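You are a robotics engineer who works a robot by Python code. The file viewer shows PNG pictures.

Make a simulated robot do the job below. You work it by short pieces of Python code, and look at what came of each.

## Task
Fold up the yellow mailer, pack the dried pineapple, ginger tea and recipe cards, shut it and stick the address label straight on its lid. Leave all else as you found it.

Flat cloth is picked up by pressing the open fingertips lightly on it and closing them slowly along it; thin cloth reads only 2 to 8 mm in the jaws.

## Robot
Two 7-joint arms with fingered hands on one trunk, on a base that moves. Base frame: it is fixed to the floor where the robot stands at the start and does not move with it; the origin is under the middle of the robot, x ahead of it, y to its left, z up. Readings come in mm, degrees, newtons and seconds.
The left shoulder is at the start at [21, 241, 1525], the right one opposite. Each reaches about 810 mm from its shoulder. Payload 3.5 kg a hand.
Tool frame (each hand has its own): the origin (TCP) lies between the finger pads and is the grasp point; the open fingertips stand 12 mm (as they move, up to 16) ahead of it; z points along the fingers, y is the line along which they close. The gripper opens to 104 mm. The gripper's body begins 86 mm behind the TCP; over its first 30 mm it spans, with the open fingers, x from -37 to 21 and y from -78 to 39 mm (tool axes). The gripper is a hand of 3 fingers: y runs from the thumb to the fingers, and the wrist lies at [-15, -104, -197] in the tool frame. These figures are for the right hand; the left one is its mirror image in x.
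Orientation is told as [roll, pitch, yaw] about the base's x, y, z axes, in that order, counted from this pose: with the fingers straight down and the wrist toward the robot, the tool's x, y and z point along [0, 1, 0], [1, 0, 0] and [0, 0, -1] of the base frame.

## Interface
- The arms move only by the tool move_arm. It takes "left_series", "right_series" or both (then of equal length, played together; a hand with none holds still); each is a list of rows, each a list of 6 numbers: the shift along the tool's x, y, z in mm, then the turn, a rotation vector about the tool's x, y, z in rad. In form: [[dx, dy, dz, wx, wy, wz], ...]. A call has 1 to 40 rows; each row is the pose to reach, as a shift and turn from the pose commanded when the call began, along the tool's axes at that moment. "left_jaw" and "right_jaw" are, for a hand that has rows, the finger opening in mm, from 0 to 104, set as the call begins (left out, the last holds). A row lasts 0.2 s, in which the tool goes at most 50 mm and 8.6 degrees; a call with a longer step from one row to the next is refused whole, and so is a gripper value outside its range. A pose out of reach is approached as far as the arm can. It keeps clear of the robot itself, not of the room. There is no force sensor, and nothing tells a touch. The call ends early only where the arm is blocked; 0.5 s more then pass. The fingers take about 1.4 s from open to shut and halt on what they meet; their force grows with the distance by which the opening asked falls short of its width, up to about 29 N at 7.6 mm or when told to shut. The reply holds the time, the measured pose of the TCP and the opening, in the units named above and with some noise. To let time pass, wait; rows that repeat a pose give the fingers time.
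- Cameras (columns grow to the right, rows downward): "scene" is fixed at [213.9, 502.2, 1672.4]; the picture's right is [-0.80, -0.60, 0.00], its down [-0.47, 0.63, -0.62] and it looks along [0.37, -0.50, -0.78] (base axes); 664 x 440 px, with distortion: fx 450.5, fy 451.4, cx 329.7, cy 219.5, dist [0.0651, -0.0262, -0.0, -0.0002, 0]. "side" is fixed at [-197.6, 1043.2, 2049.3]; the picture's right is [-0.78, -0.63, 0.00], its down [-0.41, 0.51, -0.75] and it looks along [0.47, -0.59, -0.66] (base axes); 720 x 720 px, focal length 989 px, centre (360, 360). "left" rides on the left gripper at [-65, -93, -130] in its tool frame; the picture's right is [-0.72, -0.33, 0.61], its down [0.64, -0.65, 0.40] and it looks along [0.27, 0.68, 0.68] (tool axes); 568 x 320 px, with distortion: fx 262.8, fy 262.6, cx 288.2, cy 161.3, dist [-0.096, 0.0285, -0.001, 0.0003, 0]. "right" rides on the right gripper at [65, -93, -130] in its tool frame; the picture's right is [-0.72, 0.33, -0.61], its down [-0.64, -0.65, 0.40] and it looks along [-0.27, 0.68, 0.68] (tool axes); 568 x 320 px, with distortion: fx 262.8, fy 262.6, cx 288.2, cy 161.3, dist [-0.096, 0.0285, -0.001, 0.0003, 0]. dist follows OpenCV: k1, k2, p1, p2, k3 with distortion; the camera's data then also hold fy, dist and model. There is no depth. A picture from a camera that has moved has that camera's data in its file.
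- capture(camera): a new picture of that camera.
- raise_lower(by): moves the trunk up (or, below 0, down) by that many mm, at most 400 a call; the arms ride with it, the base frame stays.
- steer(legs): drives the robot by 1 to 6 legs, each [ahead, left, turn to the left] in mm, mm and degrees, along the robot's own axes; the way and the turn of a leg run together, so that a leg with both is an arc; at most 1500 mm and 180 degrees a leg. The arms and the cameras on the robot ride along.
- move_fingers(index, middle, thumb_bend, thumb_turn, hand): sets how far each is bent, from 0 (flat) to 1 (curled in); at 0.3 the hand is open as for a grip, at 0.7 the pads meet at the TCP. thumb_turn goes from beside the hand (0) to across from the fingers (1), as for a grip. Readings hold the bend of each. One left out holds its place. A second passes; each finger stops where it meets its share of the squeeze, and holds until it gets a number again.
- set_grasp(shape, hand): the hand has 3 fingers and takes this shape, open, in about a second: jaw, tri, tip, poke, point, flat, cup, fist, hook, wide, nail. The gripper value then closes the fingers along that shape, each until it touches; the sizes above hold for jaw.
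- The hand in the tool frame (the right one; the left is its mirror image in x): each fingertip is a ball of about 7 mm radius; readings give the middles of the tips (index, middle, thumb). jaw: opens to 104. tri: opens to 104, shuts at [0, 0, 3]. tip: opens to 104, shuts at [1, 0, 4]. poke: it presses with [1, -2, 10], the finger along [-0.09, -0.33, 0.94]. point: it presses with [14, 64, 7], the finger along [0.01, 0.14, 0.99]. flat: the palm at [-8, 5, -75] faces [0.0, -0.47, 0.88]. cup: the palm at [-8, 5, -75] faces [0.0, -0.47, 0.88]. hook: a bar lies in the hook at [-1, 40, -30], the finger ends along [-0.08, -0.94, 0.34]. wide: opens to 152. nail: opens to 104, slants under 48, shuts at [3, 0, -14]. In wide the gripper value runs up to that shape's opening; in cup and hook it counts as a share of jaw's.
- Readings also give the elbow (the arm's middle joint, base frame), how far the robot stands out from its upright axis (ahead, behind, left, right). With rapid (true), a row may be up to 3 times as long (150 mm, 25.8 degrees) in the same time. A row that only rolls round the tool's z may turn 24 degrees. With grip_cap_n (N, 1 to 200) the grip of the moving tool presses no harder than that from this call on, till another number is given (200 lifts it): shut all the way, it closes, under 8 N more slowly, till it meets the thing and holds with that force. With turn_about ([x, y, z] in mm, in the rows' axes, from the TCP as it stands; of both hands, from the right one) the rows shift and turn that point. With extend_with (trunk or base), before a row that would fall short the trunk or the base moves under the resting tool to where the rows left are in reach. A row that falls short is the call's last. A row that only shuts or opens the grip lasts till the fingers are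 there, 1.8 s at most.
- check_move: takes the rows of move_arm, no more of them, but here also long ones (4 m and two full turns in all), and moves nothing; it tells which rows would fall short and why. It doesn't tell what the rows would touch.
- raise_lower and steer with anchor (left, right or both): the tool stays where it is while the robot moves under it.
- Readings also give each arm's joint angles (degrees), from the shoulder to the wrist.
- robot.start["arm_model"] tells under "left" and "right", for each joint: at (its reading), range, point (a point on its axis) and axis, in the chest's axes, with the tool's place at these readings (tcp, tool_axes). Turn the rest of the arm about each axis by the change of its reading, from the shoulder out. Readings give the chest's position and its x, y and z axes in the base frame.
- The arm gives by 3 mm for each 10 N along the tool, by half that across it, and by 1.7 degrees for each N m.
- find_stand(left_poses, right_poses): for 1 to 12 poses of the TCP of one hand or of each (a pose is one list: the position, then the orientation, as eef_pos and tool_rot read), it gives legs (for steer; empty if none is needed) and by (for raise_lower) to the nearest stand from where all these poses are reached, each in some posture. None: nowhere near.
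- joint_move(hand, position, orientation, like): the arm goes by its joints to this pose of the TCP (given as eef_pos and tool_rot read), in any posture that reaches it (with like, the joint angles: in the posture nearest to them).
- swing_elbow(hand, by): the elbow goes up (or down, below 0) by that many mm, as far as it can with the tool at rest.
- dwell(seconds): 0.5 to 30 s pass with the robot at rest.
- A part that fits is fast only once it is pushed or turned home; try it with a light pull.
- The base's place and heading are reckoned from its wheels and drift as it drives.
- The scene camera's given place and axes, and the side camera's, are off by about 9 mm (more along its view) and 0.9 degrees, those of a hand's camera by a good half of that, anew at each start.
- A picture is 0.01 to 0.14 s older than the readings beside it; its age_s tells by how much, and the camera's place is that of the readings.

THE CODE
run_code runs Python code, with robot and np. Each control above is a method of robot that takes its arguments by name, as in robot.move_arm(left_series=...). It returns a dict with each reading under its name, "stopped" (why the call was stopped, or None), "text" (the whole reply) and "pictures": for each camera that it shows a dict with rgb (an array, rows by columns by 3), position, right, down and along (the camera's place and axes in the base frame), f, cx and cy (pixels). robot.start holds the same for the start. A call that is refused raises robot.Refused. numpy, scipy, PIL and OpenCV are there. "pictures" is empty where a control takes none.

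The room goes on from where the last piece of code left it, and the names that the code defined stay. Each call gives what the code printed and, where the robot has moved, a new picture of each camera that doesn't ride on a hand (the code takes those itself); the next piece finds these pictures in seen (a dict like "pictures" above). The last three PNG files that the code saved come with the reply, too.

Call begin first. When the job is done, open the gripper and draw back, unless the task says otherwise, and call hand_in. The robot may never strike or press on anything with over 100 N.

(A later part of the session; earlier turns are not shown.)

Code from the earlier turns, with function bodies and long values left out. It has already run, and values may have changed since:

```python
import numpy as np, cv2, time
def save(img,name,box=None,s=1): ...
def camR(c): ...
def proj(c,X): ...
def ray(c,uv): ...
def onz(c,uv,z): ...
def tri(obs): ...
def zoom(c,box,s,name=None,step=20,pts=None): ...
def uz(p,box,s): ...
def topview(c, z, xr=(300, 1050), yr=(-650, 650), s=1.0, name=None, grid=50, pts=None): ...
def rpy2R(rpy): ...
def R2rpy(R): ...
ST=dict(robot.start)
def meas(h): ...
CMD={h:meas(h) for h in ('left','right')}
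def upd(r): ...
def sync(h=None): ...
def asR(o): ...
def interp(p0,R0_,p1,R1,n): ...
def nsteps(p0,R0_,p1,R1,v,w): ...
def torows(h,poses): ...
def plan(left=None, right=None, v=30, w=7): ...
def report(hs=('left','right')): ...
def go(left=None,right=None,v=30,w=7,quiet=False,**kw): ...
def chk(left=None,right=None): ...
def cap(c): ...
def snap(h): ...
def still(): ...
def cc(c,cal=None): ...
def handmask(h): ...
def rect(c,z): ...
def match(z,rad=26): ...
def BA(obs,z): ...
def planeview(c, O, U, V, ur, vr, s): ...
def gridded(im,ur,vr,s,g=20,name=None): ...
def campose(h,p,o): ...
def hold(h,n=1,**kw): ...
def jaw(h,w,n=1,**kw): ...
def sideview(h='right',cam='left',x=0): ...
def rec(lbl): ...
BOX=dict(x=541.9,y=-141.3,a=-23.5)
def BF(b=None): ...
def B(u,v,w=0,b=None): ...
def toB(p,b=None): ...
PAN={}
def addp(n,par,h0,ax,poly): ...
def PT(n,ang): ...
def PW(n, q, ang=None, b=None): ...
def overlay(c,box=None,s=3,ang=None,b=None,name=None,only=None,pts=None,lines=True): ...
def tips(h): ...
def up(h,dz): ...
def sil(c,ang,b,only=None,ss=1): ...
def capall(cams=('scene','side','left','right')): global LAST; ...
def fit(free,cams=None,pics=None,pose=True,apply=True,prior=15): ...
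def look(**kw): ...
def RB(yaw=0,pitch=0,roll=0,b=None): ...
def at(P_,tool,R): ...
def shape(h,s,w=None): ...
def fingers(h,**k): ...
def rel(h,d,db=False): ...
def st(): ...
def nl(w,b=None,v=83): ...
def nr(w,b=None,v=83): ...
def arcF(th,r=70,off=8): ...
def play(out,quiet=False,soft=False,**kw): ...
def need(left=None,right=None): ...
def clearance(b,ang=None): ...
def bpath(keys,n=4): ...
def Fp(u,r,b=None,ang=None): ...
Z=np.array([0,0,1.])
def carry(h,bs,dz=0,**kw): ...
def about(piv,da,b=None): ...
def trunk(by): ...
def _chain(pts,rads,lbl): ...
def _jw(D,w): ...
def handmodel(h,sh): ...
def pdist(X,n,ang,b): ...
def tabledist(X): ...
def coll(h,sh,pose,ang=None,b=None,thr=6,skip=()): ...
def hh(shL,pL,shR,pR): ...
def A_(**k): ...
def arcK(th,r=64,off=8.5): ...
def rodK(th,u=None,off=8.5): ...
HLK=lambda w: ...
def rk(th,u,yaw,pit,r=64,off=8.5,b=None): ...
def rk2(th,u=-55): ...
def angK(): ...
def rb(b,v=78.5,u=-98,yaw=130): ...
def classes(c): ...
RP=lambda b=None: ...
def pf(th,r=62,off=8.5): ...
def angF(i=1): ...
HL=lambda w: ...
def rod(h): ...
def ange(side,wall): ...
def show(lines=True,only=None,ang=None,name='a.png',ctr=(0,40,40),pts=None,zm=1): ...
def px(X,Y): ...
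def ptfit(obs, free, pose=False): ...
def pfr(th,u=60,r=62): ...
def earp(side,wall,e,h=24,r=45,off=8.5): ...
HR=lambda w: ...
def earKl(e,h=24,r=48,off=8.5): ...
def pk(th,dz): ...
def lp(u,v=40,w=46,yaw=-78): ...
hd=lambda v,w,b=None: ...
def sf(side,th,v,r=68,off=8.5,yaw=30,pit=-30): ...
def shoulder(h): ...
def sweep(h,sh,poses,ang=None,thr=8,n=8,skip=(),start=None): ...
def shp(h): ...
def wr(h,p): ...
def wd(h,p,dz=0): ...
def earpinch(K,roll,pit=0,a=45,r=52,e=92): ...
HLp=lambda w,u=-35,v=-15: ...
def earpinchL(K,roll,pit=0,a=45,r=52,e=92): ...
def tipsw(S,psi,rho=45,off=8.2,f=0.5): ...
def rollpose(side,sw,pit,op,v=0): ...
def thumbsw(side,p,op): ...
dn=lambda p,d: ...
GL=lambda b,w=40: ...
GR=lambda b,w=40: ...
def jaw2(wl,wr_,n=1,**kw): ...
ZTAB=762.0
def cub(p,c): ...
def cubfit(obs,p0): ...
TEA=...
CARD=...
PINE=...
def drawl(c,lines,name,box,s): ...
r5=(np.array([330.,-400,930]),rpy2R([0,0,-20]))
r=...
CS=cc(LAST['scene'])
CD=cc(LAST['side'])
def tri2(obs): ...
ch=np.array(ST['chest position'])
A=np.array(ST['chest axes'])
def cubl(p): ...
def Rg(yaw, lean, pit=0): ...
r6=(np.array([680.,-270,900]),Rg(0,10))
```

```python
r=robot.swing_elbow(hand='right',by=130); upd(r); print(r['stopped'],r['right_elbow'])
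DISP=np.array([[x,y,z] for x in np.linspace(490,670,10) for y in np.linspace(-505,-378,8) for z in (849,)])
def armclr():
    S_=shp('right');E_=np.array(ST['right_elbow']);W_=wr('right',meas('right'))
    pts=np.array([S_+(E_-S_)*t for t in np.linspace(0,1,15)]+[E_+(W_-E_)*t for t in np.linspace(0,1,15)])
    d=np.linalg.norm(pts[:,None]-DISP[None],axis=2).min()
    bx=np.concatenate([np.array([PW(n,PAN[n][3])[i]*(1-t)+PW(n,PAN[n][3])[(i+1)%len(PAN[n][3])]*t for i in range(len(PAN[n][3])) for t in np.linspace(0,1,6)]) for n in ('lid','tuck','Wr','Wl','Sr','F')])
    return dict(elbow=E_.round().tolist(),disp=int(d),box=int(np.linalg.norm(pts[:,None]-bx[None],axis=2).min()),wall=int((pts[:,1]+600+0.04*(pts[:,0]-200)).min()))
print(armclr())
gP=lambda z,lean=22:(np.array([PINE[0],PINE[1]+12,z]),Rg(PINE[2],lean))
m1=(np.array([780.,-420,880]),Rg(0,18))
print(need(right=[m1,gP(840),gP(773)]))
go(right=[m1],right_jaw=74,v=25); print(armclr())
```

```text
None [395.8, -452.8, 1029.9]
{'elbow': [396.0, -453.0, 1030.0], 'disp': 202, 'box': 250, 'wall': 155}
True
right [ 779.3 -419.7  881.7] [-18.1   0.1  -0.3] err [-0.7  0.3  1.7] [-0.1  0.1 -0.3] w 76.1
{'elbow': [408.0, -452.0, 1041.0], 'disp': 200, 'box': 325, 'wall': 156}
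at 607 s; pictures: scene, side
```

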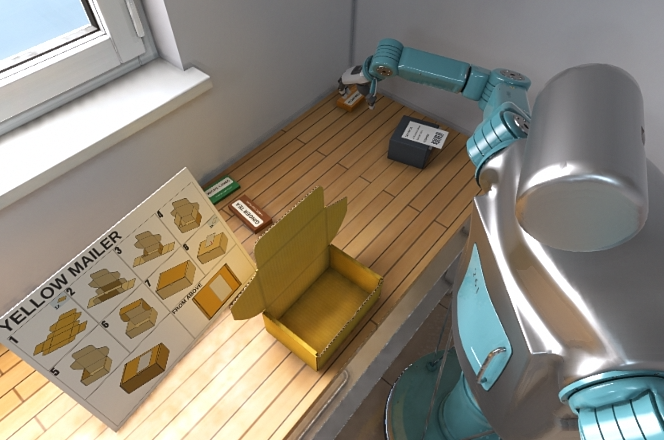

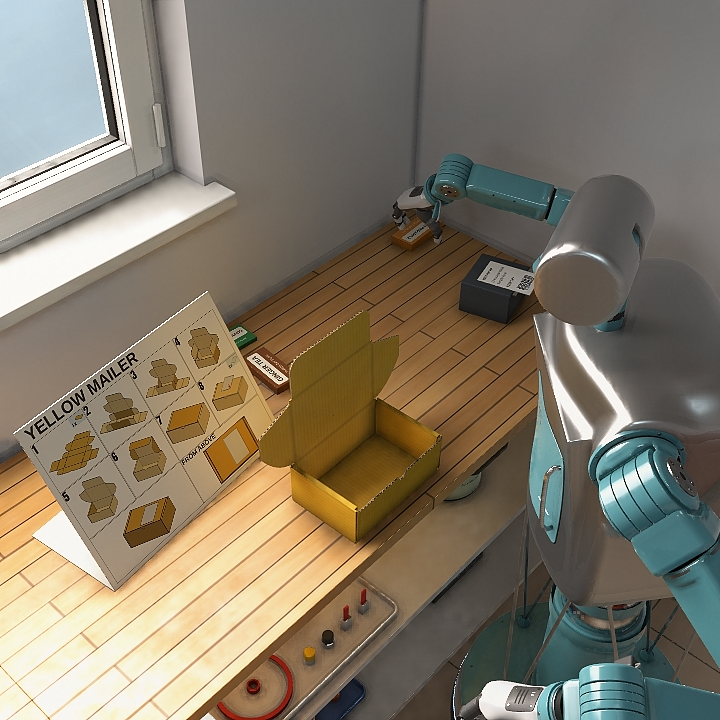

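```python
m2=(np.array([860.,-535,835]),Rg(PINE[2],22))
go(right=[m2],v=20); print(armclr())
go(right=[gP(815)],v=10); print(armclr())
capall(('right','side','scene'))
def tipl(h): return [([t-Z*0.1,t*[1,1,0]+Z*ZTAB],'red') for t in map(np.array,tips(h))]
drawl(LAST['right'],cubl(PINE)+tipl('right'),'z1.png',(100,60,420,320),4)
drawl(LAST['side'],cubl(PINE)+tipl('right'),'z2.png',(370,170,490,270),8)
```

```text
right [ 859.  -534.7  836. ] [-22.   -0.1   0.8] err [-1.   0.3  1. ] [ 0.  -0.1 -0. ] w 76.1
{'elbow': [481.0, -426.0, 1070.0], 'disp': 186, 'box': 320, 'wall': 145}
right [ 871.7 -543.1  817.5] [-22.   -0.2   0.6] err [-3.1 -0.6  2.5] [ 0.  -0.2 -0.2] w 76.1
{'elbow': [506.0, -411.0, 1076.0], 'disp': 176, 'box': 317, 'wall': 138}
at 610 s; pictures: scene, side, z1.png, z2.png
```

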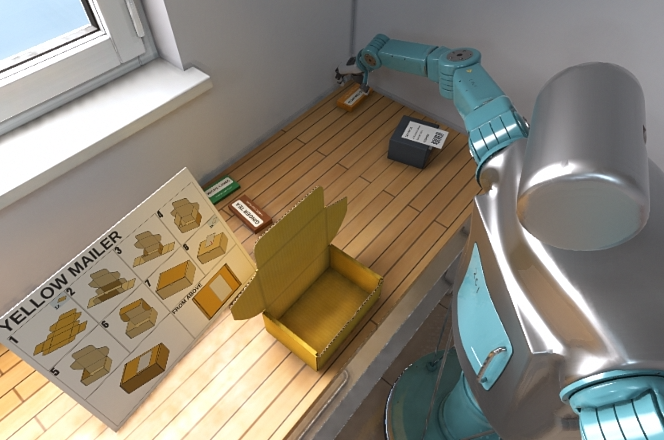

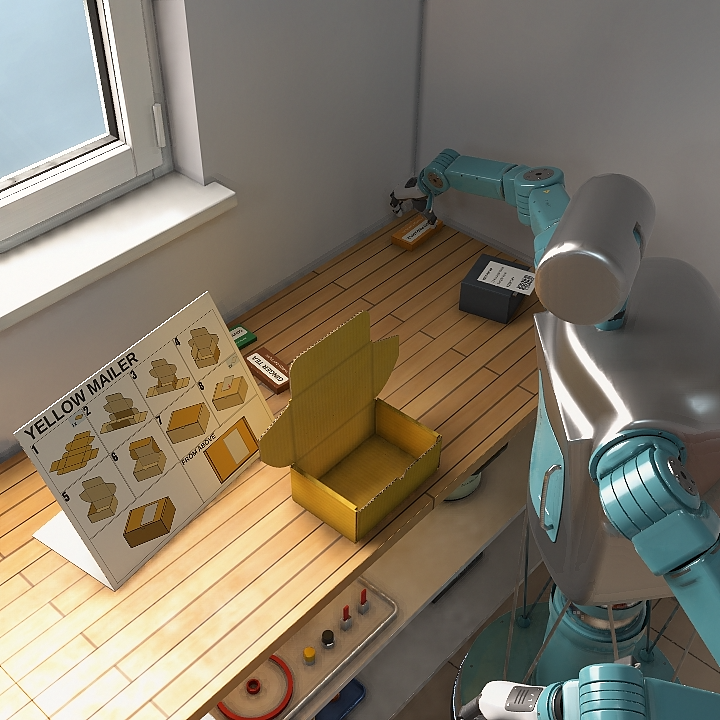

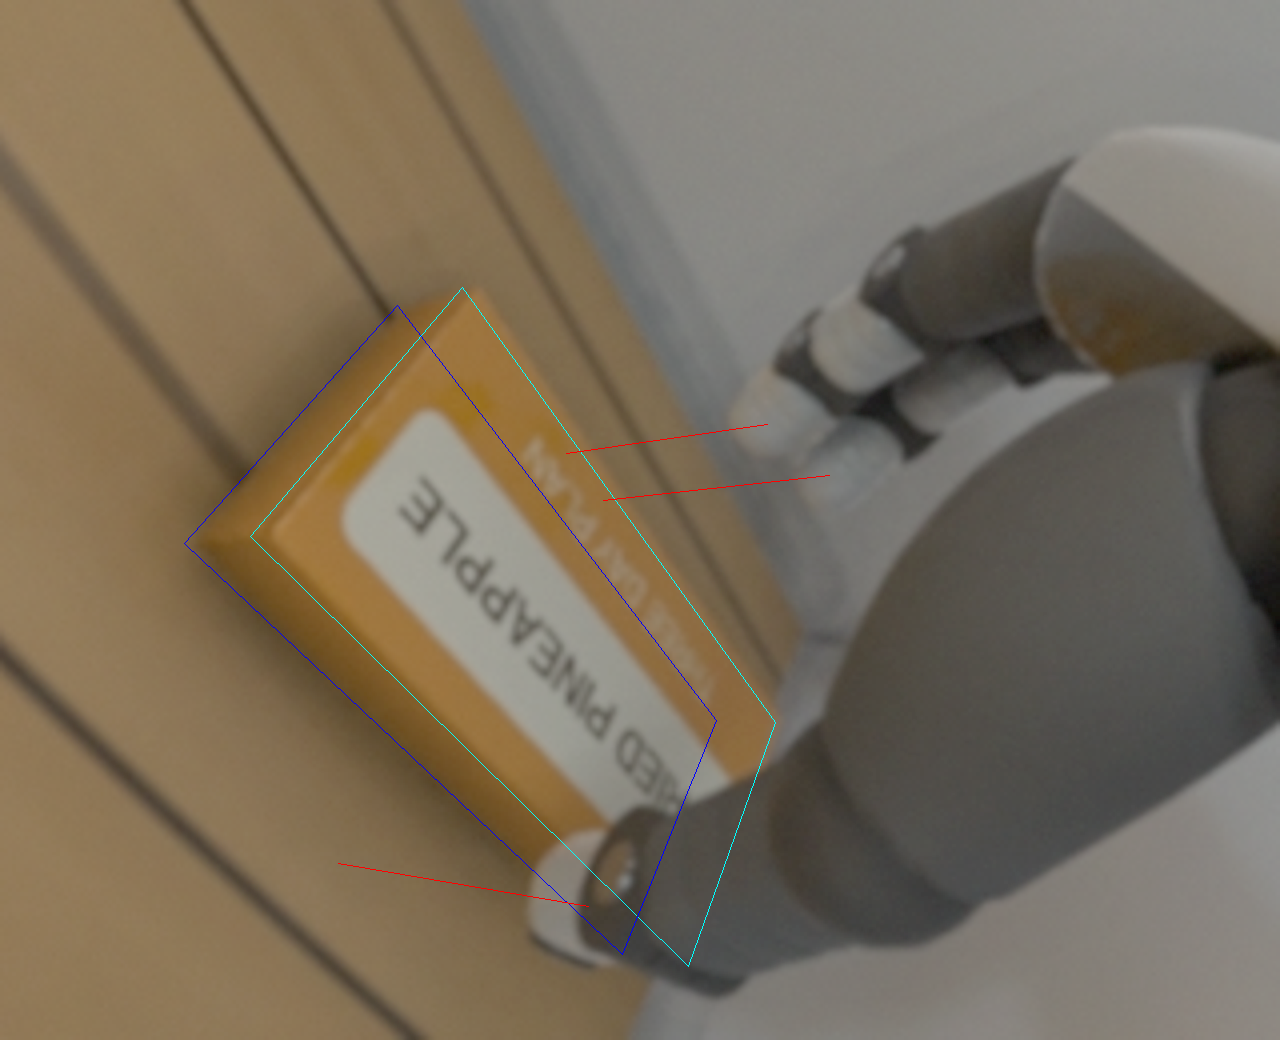

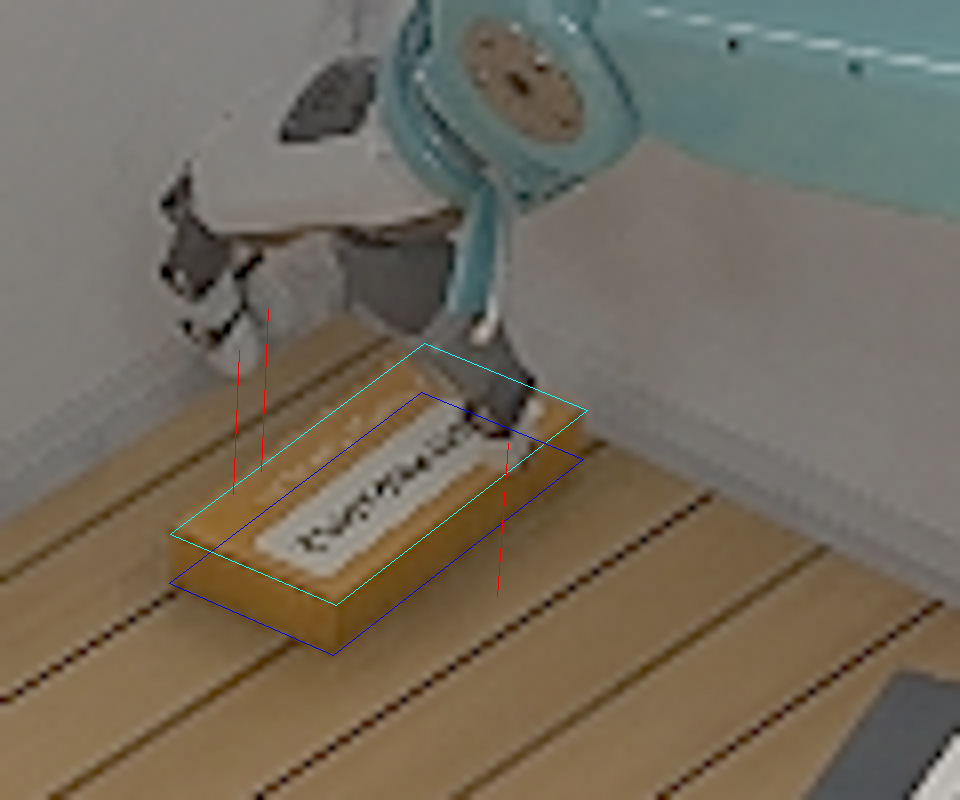

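```python
PINE[5]=20
gP2=lambda z:(np.array([PINE[0]+3.5,PINE[1]+10,z]),Rg(PINE[2],23))
print(need(right=[gP2(774)]))
go(right=[gP2(800),gP2(774.5)],v=7); print(armclr(),np.round(tips('right'),1))
jaw('right',0,grip_cap_n=15); print(ST['right_grip_width'],np.round(tips('right'),1))
GRIP_P=meas('right')
go(right=[(gP2(800)[0]+[-3,6,0],gP2(800)[1])],v=6); print(ST['right_grip_width'])
go(right=[(np.array([840.,-500,850]),Rg(0,23))],v=15); print(ST['right_grip_width'],armclr())
capall(('right','side','scene'))
save(LAST['right']['rgb'],'r.png',s=2)
drawl(LAST['side'],[],'z2.png',(370,170,490,270),8)
```

```text
True
right [ 877.  -545.7  775.7] [-22.8   0.    0.7] err [-1.3 -1.2  1.2] [ 0.2  0.  -0.1] w 76.1
{'elbow': [522.0, -387.0, 1050.0], 'disp': 141, 'box': 303, 'wall': 138} [[ 920.6 -541.3  769.6]
 [ 921.5 -556.   776. ]
 [ 830.9 -547.4  772.6]]
50.5 [[ 907.3 -541.8  769.6]
 [ 908.  -556.8  777.6]
 [ 840.1 -547.8  773. ]]
right [ 874.3 -538.2  801.6] [-22.8  -0.1   0.7] err [-1.   0.3  1.6] [ 0.2 -0.1 -0.1] w 49.7
49.7
right [ 838.3 -500.4  852.6] [-23.   -0.1  -0.3] err [-1.7 -0.4  2.6] [-0.  -0.1 -0.3] w 49.5
49.5 {'elbow': [454.0, -441.0, 1067.0], 'disp': 196, 'box': 322, 'wall': 169}
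at 616 s; pictures: scene, side, r.png, z2.png
```

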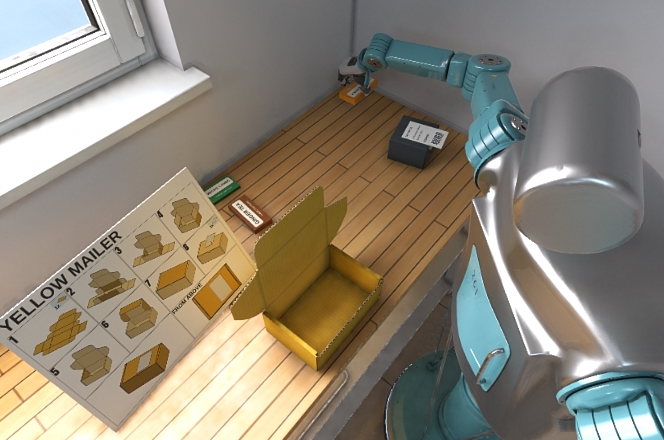

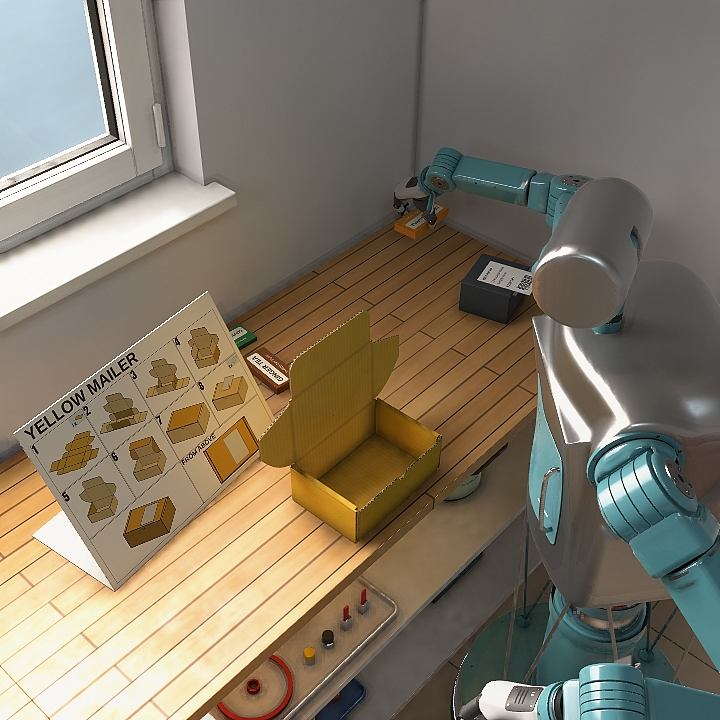

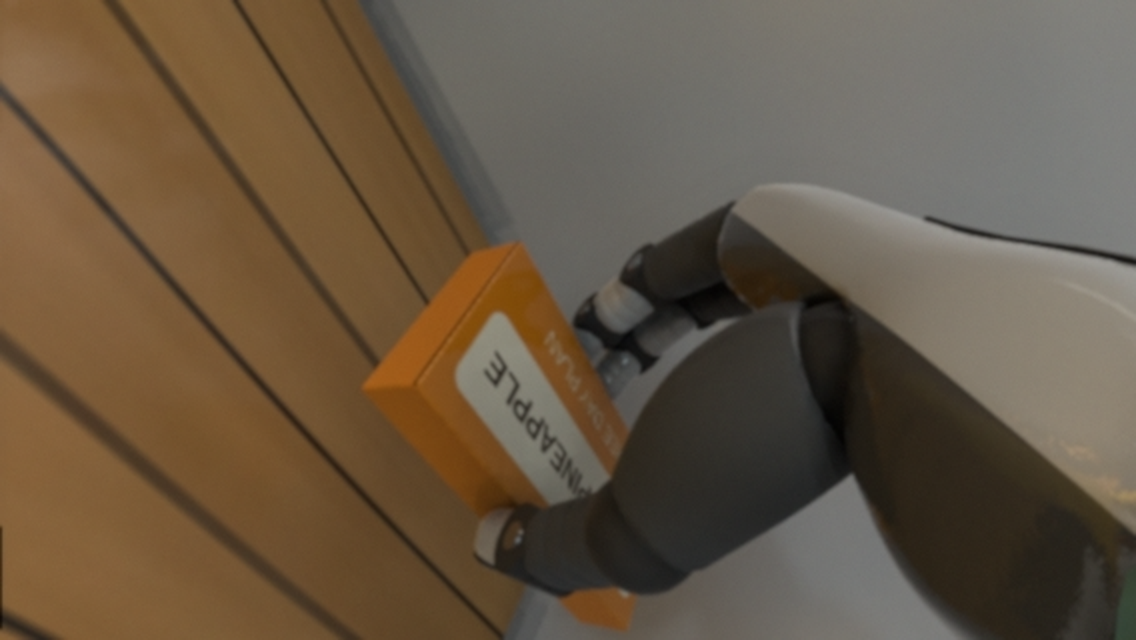

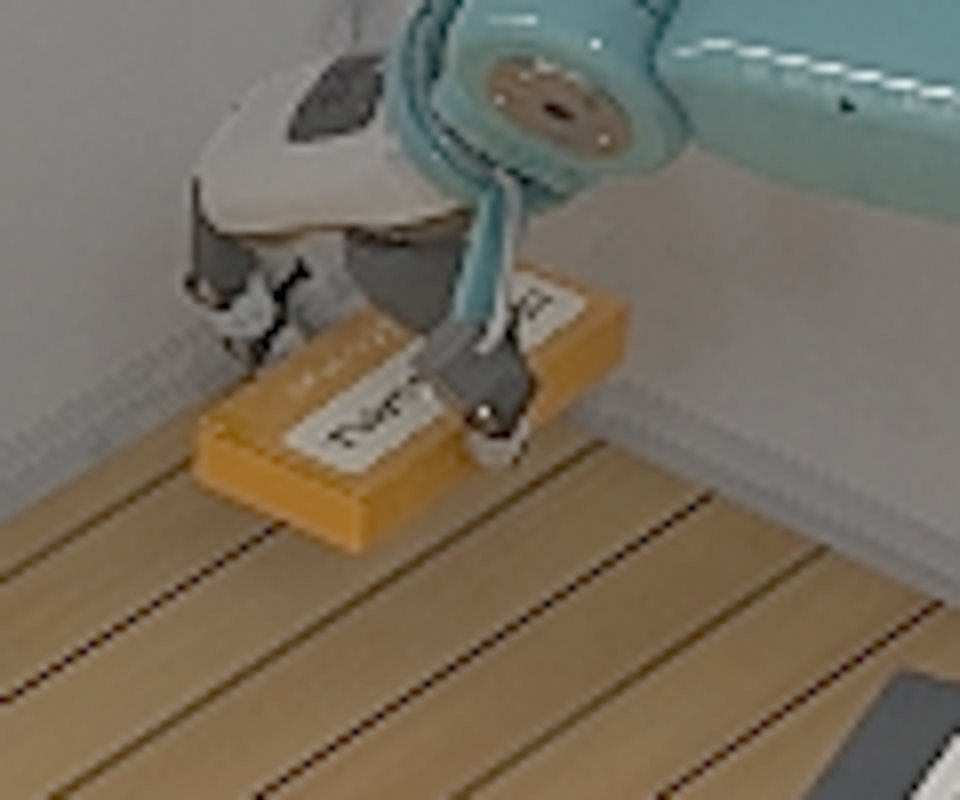

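```python
m3=(np.array([660.,-210,880]),Rg(0,23))
print(need(right=[m3]),wd('right',m3))
go(right=[(np.array([780.,-380,880]),Rg(0,23)),m3],v=22); print(armclr(),ST['right_grip_width'])
if ST['right_elbow'][2]>1000:
    r=robot.swing_elbow(hand='right',by=960-ST['right_elbow'][2]); upd(r); print(armclr())
keep=CMD['right']
for k in range(2):
    r=robot.steer(legs=[[0,0,-17]],anchor='right'); upd(r); sync(); print(r['stopped'],r['robot x, y, heading'],armclr(),ST['right_eef_pos'],ST['right_grip_width'])
    if armclr()['wall']<130 or r['stopped']: break
```

```text
True 241
right [ 660.6 -209.3  881.1] [-23.2  -0.1  -0.4] err [0.6 0.7 1.1] [-0.2 -0.1 -0.4] w 49.9
{'elbow': [501.0, -419.0, 1084.0], 'disp': 232, 'box': 152, 'wall': 193} 49.9
{'elbow': [462.0, -389.0, 971.0], 'disp': 125, 'box': 152, 'wall': 221}
None [100.6, -49.4, 23.2] {'elbow': [483.0, -407.0, 991.0], 'disp': 142, 'box': 153, 'wall': 204} [659.7, -210.1, 881.0] 49.1
None [102.9, -47.2, 6.3] {'elbow': [448.0, -389.0, 974.0], 'disp': 132, 'box': 152, 'wall': 221} [660.0, -208.7, 880.5] 49.1
at 627 s; pictures: scene, side
```

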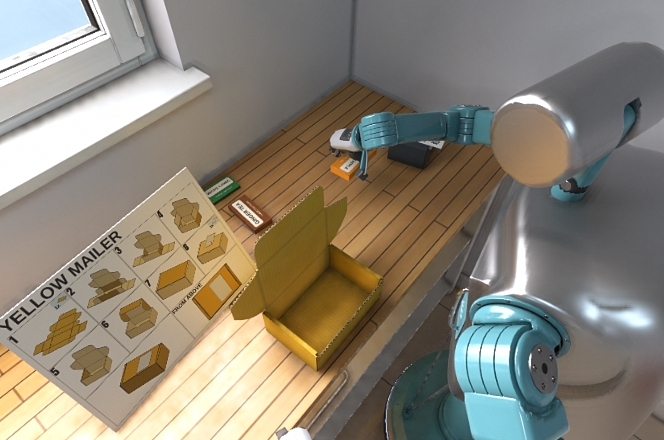

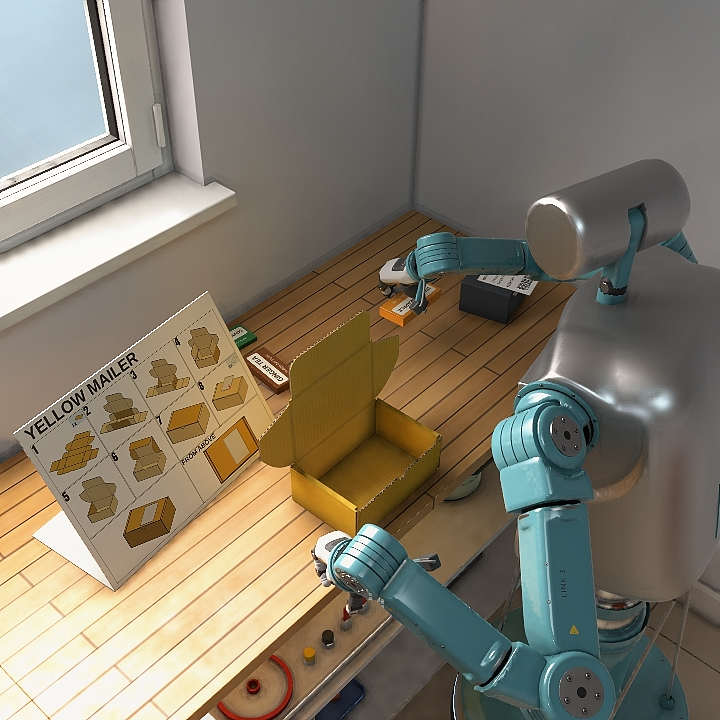

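```python
Rb=Rg(BOX['a']-0.8+0.3,23)
q1=(np.array([500.,-150,885]),Rb); q2=(B(-10,-2,122),Rb); q3=(B(-10,-2,16),Rb)
print([wd('right',q) for q in (q1,q2,q3)],need(right=[q1,q2,q3]))
print(sweep('right',56,[q1,q2,q3],thr=12),coll('right',68,q3,thr=12))
print(hh(40,meas('left'),56,q2),hh(40,meas('left'),56,q3))
```

```text
['right hand would fall short: row 2, 3 (row 2: joint 2, 6 at its end (1 is at the shoulder); short by 37.0 mm and 0.0 degrees; no clear posture reaches the last pose from here; it does with the base 71.0 mm ahead and 71.0 to the left; it does with the tool turned by [11.0, 9.0, -4.0] degrees about the base axes; with extend_with the robot looks for a place from which the rows are in reach)']
[275, 515, 537] False
{'Wr:mid0': (-3, np.float64(1.38)), 'lid:mid0': (2, np.float64(1.62)), 'K:mid0': (6, np.float64(3.0)), 'base:ind2': (2, np.float64(3.0)), 'base:mid2': (8, np.float64(3.0)), 'base:thu2': (4, np.float64(3.0)), 'table:ind2': (5, np.float64(3.0)), 'table:mid2': (11, np.float64(3.0)), 'table:thu2': (7, np.float64(3.0))} {'base:ind2': 2, 'base:mid2': 8, 'base:thu2': 4, 'K:mid0': 4, 'table:ind2': 5, 'table:mid2': 11, 'table:thu2': 7}
(103, 'ind0', 'camT') (111, 'ind1', 'camT')
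at 627 s; pictures: scene, side
```

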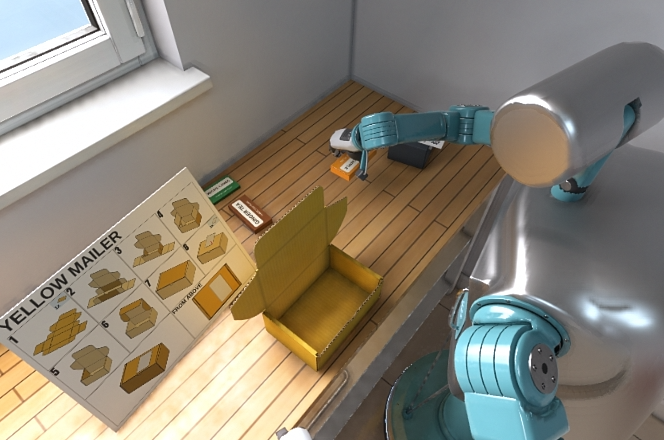

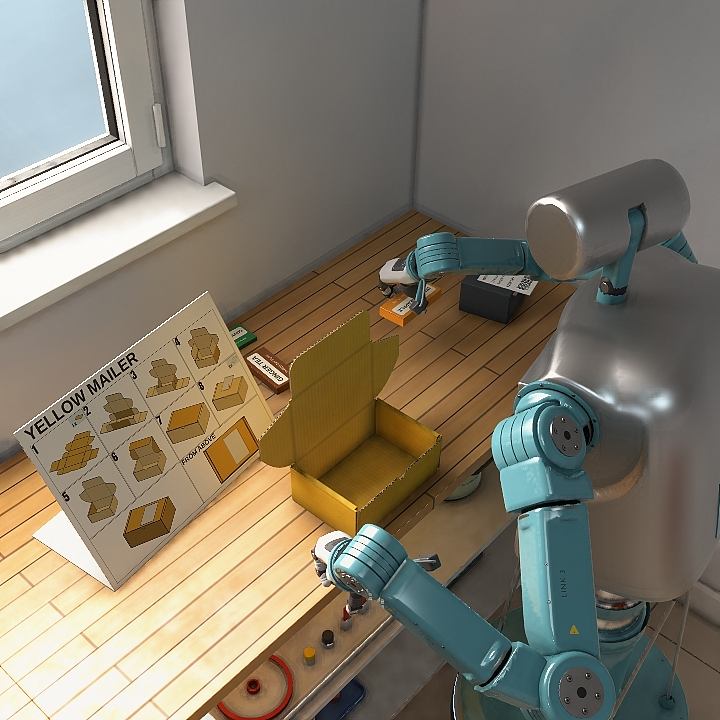

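```python
q1=(np.array([520.,-150,890]),Rg(4,23))
go(right=[q1],v=22); print(armclr())
def drive_to(x,y,hd,anchor=None):
    x0,y0,h0=ST['robot x, y, heading']; a=np.radians(h0); dh=hd-h0
    d=np.array([[np.cos(a),np.sin(a)],[-np.sin(a),np.cos(a)]])@np.array([x-x0,y-y0])
    kw={'anchor':anchor} if anchor else {}
    legs=[]
    if np.linalg.norm(d)>4: legs.append([float(d[0]),float(d[1]),0])
    if abs(dh)>1: legs.append([0,0,float(dh)])
    r=robot.steer(legs=legs,**kw); upd(r); sync(); print('drive',r['stopped'],r['robot x, y, heading'],np.round(r['right_eef_pos']),np.round(r['left_eef_pos']))
    return r['stopped']
drive_to(50,145,6.3)
trunk(50)
print(armclr(),ST['right_grip_width'])
capall(); show(ctr=(0,0,60))
```

```text
right [ 517.4 -148.6  889.4] [-23.   -0.1   3.6] err [-2.6  1.4 -0.6] [ 0.  -0.1 -0.4] w 49.1
{'elbow': [509.0, -351.0, 1114.0], 'disp': 266, 'box': 201, 'wall': 260}
drive None [46.1, 144.4, 6.5] [465.  44. 890.] [266. 598. 905.]
stopped None [97.9, 149.3, 1184.1]
left [265.3 598.5 904.7] [  0.1   0.2 -23.7] err [-0.4  0.4 -0.4] [ 0.   0.1 -0. ] w 41.5
right [464.5  44.  889.3] [-23.    0.    4.2] err [-0.1  0.2 -0.3] [0.1 0.  0. ] w 48.9
{'elbow': [437.0, -160.0, 1146.0], 'disp': 371, 'box': 190, 'wall': 449} 48.9
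at 632 s; pictures: scene, side, a.png
```

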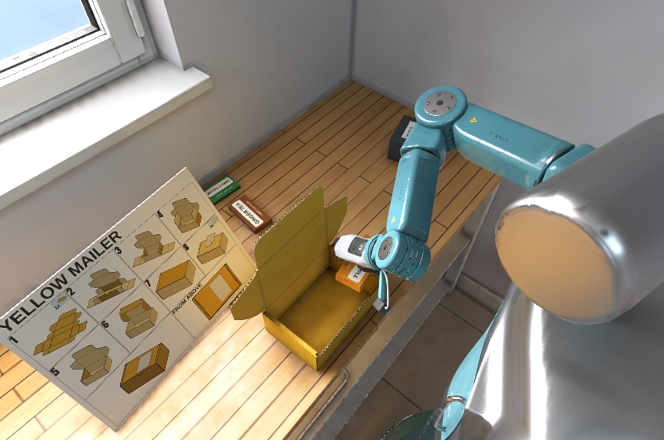

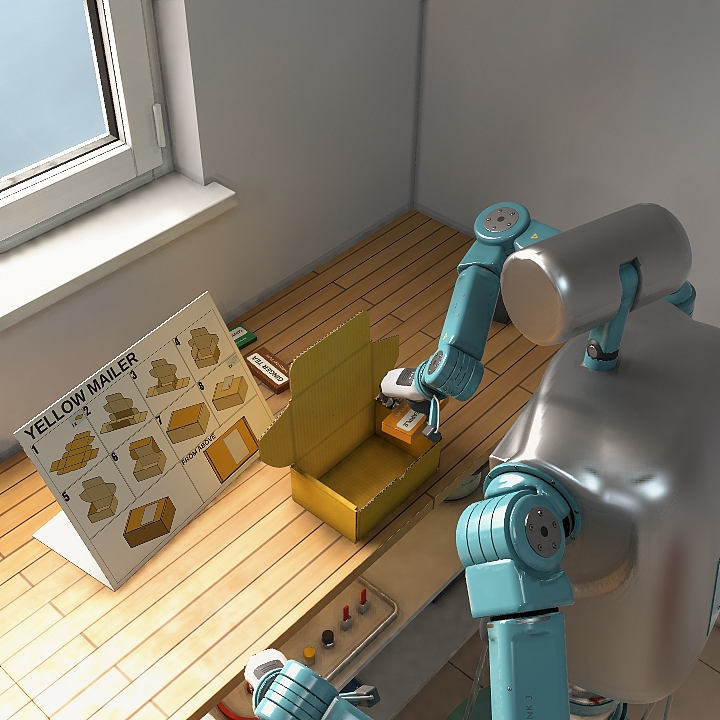

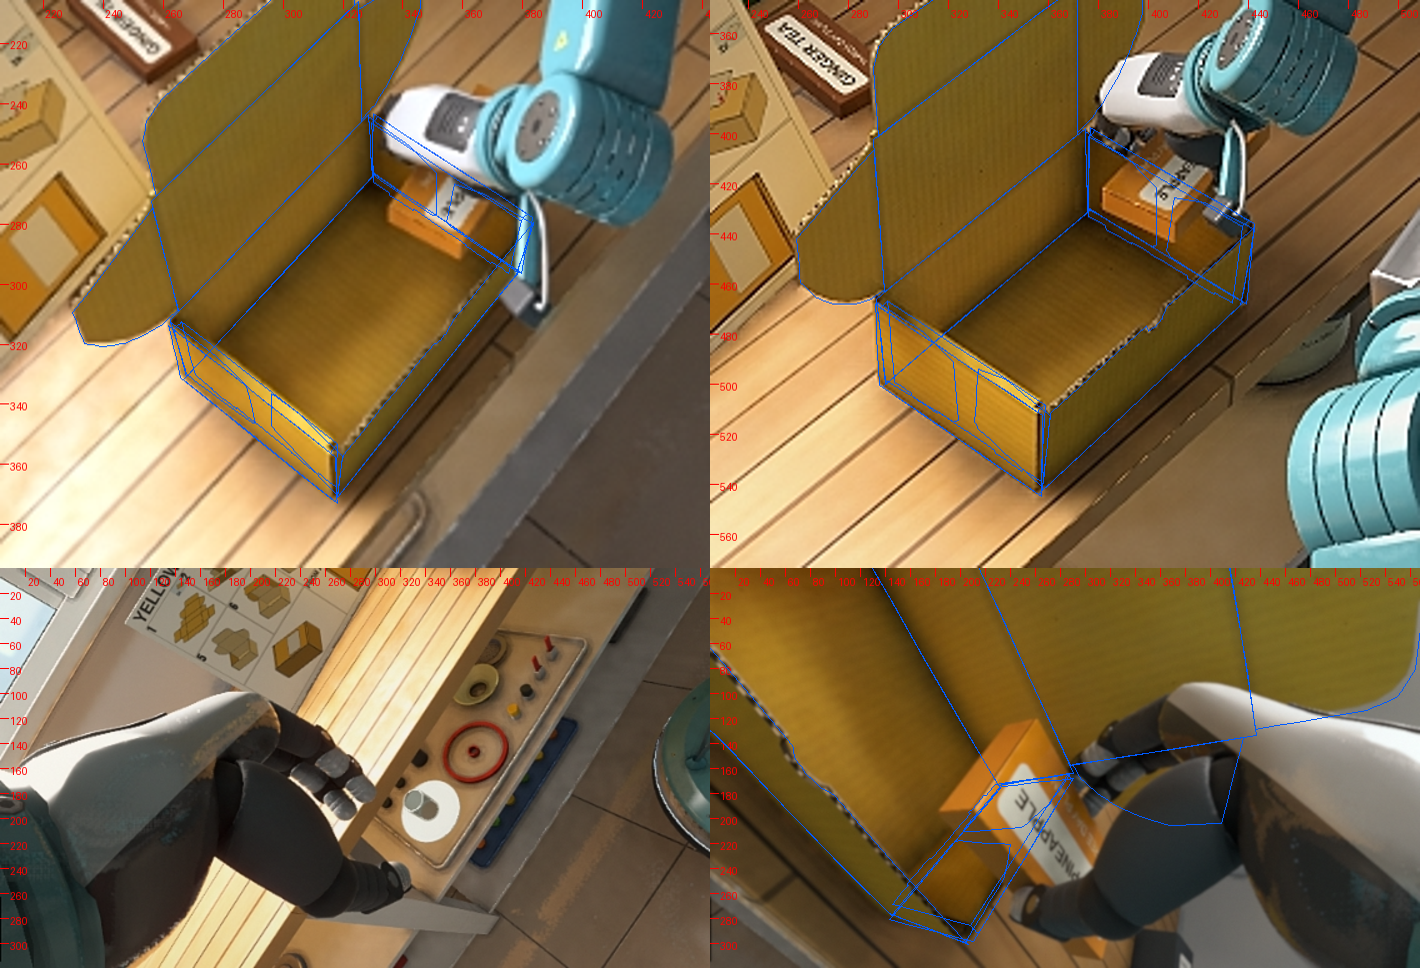

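```python
Rb=Rg(BOX['a']+0.3,23)
q2=(B(-9,-4,122),Rb); q3=(B(-9,-4,15.5),Rb)
print(need(right=[q2,q3]),sweep('right',56,[q2,q3],thr=10))
go(right=[q2],v=20); print(armclr())
go(right=[(B(-9,-4,35),Rb)],v=12,quiet=True); print(armclr())
go(right=[(B(-9,-4,14.5),Rb)],v=4); print(ST['right_grip_width'])
jaw('right',68)
go(right=[(B(-9,-6,50),Rb),(B(-9,-15,130),Rb)],v=12); print(armclr())
look(ctr=(0,0,40),zm=1.3)
```

```text
True {'K:mid0': (8, np.float64(2.0)), 'base:ind2': (2, np.float64(2.0)), 'base:mid2': (8, np.float64(2.0)), 'base:thu2': (4, np.float64(2.0)), 'table:ind2': (4, np.float64(2.0)), 'table:thu2': (6, np.float64(2.0))}
right [487.  134.6 885.2] [-22.9   0.4  -1.6] err [-0.9  0.2 -0.1] [0.1 0.4 0.1] w 48.9
{'elbow': [444.0, -55.0, 1165.0], 'disp': 454, 'box': 164, 'wall': 509}
{'elbow': [439.0, -37.0, 1117.0], 'disp': 436, 'box': 145, 'wall': 509}
right [488.2 134.1 779.2] [-22.8   0.4  -1.6] err [ 0.3 -0.3  1.4] [0.2 0.4 0.1] w 49.0
49.0
right [477.  136.6 893. ] [-22.8   0.3  -1.5] err [ 0.1  1.8 -0.3] [0.2 0.3 0.2] w 68.5
{'elbow': [444.0, -52.0, 1171.0], 'disp': 460, 'box': 170, 'wall': 509}
at 641 s; pictures: scene, side, a.png
```

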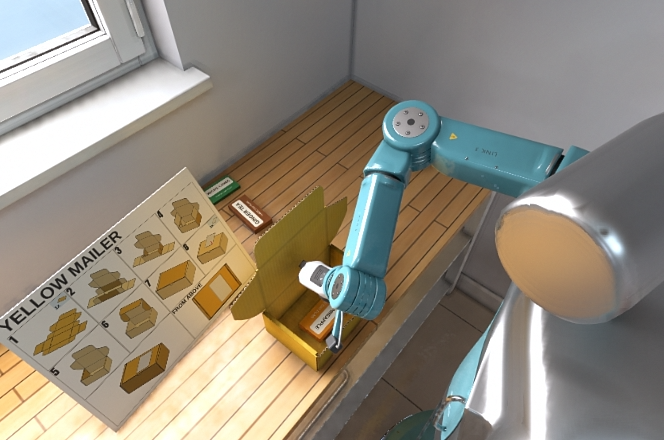

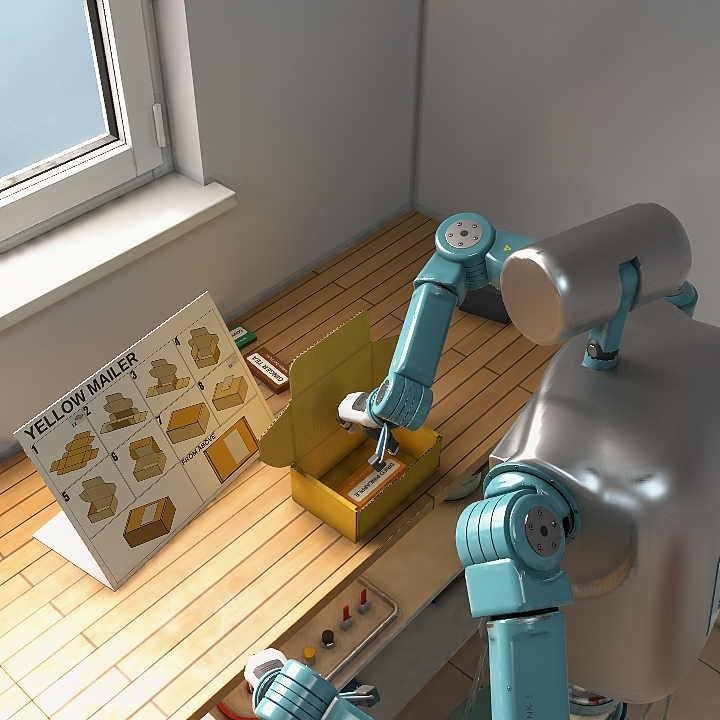

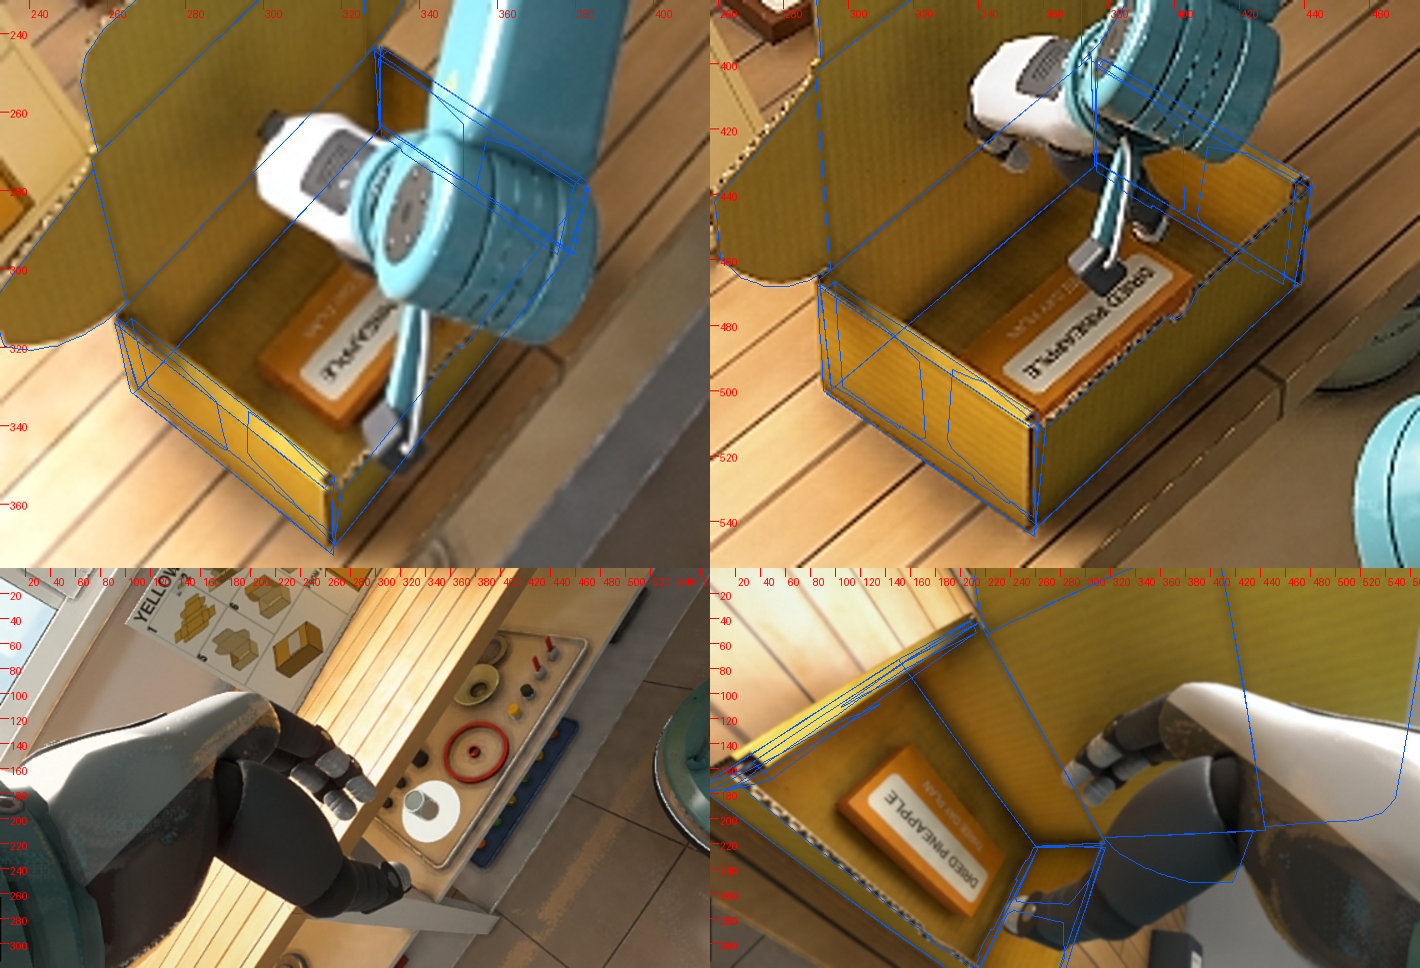

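```python
def to_standA(hd=40):
    go(right=[(np.array([465.,30,900]),Rg(10,15))],v=25,quiet=True)
    assert drive_to(102,-45,6.3) is None
    print(armclr())
    p=(np.array([660.,-200,880]),Rg(45,15))
    assert need(right=[(np.array([540.,-190,895]),Rg(20,15)),p])
    go(right=[(np.array([540.,-190,895]),Rg(20,15)),p],v=25,quiet=True); print(armclr())
    for h in (23,hd):
        assert drive_to(100,-45,h,anchor='right') is None
        print(armclr())
to_standA()
gT=lambda z,lean=15:(np.array([TEA[0],TEA[1],z]),Rg(TEA[2]+90,lean))
t1=(np.array([760.,-80,850]),Rg(70,15))
print([wd('right',p) for p in (t1,gT(820),gT(775))],need(right=[t1,gT(820),gT(775)]),sweep('right',74,[t1,gT(820),gT(777)],thr=25))
```

```text
drive None [97.6, -48.0, 6.5] [ 523. -159.  900.] [324. 411. 904.]
{'elbow': [480.0, -395.0, 1194.0], 'disp': 317, 'box': 227, 'wall': 215}
{'elbow': [439.0, -459.0, 1206.0], 'disp': 259, 'box': 235, 'wall': 150}
drive None [99.8, -45.3, 23.1] [ 662. -199.  881.] [180. 452. 903.]
{'elbow': [448.0, -478.0, 1181.0], 'disp': 260, 'box': 235, 'wall': 131}
drive None [99.6, -47.4, 39.9] [ 661. -201.  880.] [ 32. 453. 904.]
{'elbow': [407.0, -468.0, 1155.0], 'disp': 256, 'box': 235, 'wall': 139}
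[403, 491, 508] True {'table:ind2': (3, np.float64(3.0)), 'table:mid2': (7, np.float64(3.0)), 'table:thu2': (4, np.float64(3.0))}
at 652 s; pictures: scene, side
```

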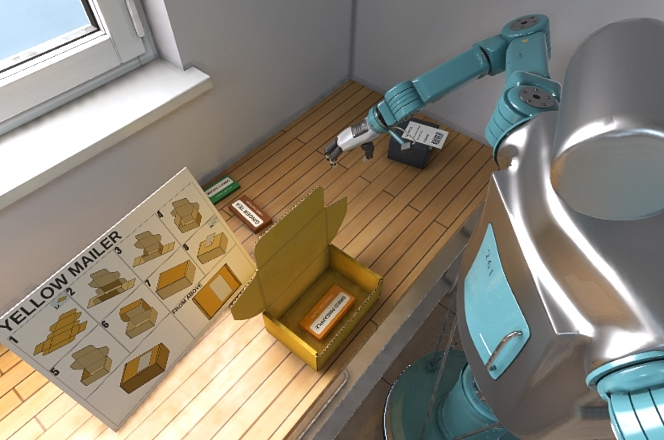

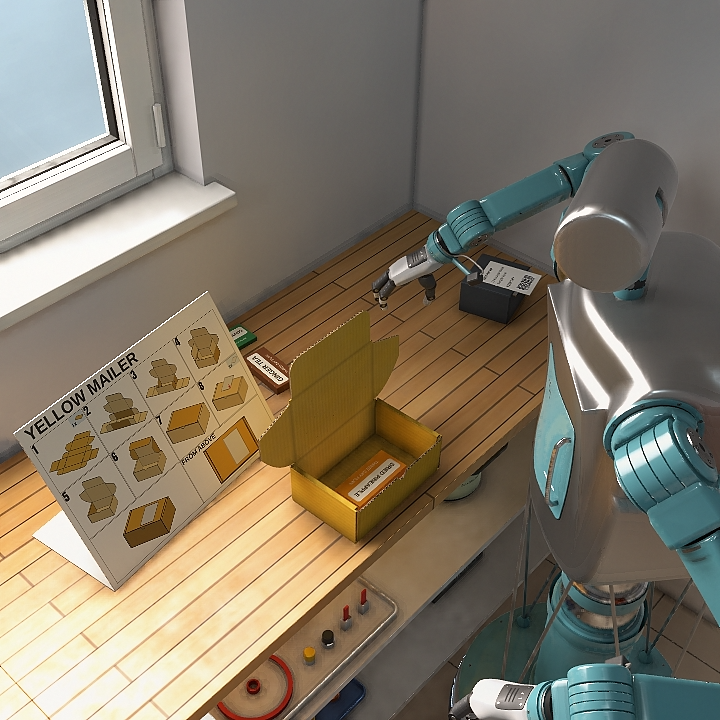

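```python
gT=lambda z,lean=10:(np.array([TEA[0],TEA[1],z]),Rg(TEA[2]+90,lean))
go(right=[t1],right_jaw=74,v=22,quiet=True); print(armclr())
go(right=[gT(820)],v=20); print(armclr())
capall(('right','side','scene'))
drawl(LAST['right'],cubl(TEA)+cubl(CARD)+tipl('right'),'z1.png',(100,20,420,320),3.5)
drawl(LAST['scene'],cubl(TEA)+cubl(CARD)+tipl('right'),'z2.png',(190,130,320,240),8)
```

```text
{'elbow': [551.0, -368.0, 1170.0], 'disp': 277, 'box': 197, 'wall': 245}
right [815.9  16.5 820.3] [-9.8  0.2 79.8] err [0.2 1.1 0.3] [-0.2  0.2 -0.2] w 74.5
{'elbow': [603.0, -258.0, 1144.0], 'disp': 309, 'box': 213, 'wall': 358}
at 656 s; pictures: scene, side, z1.png, z2.png
```

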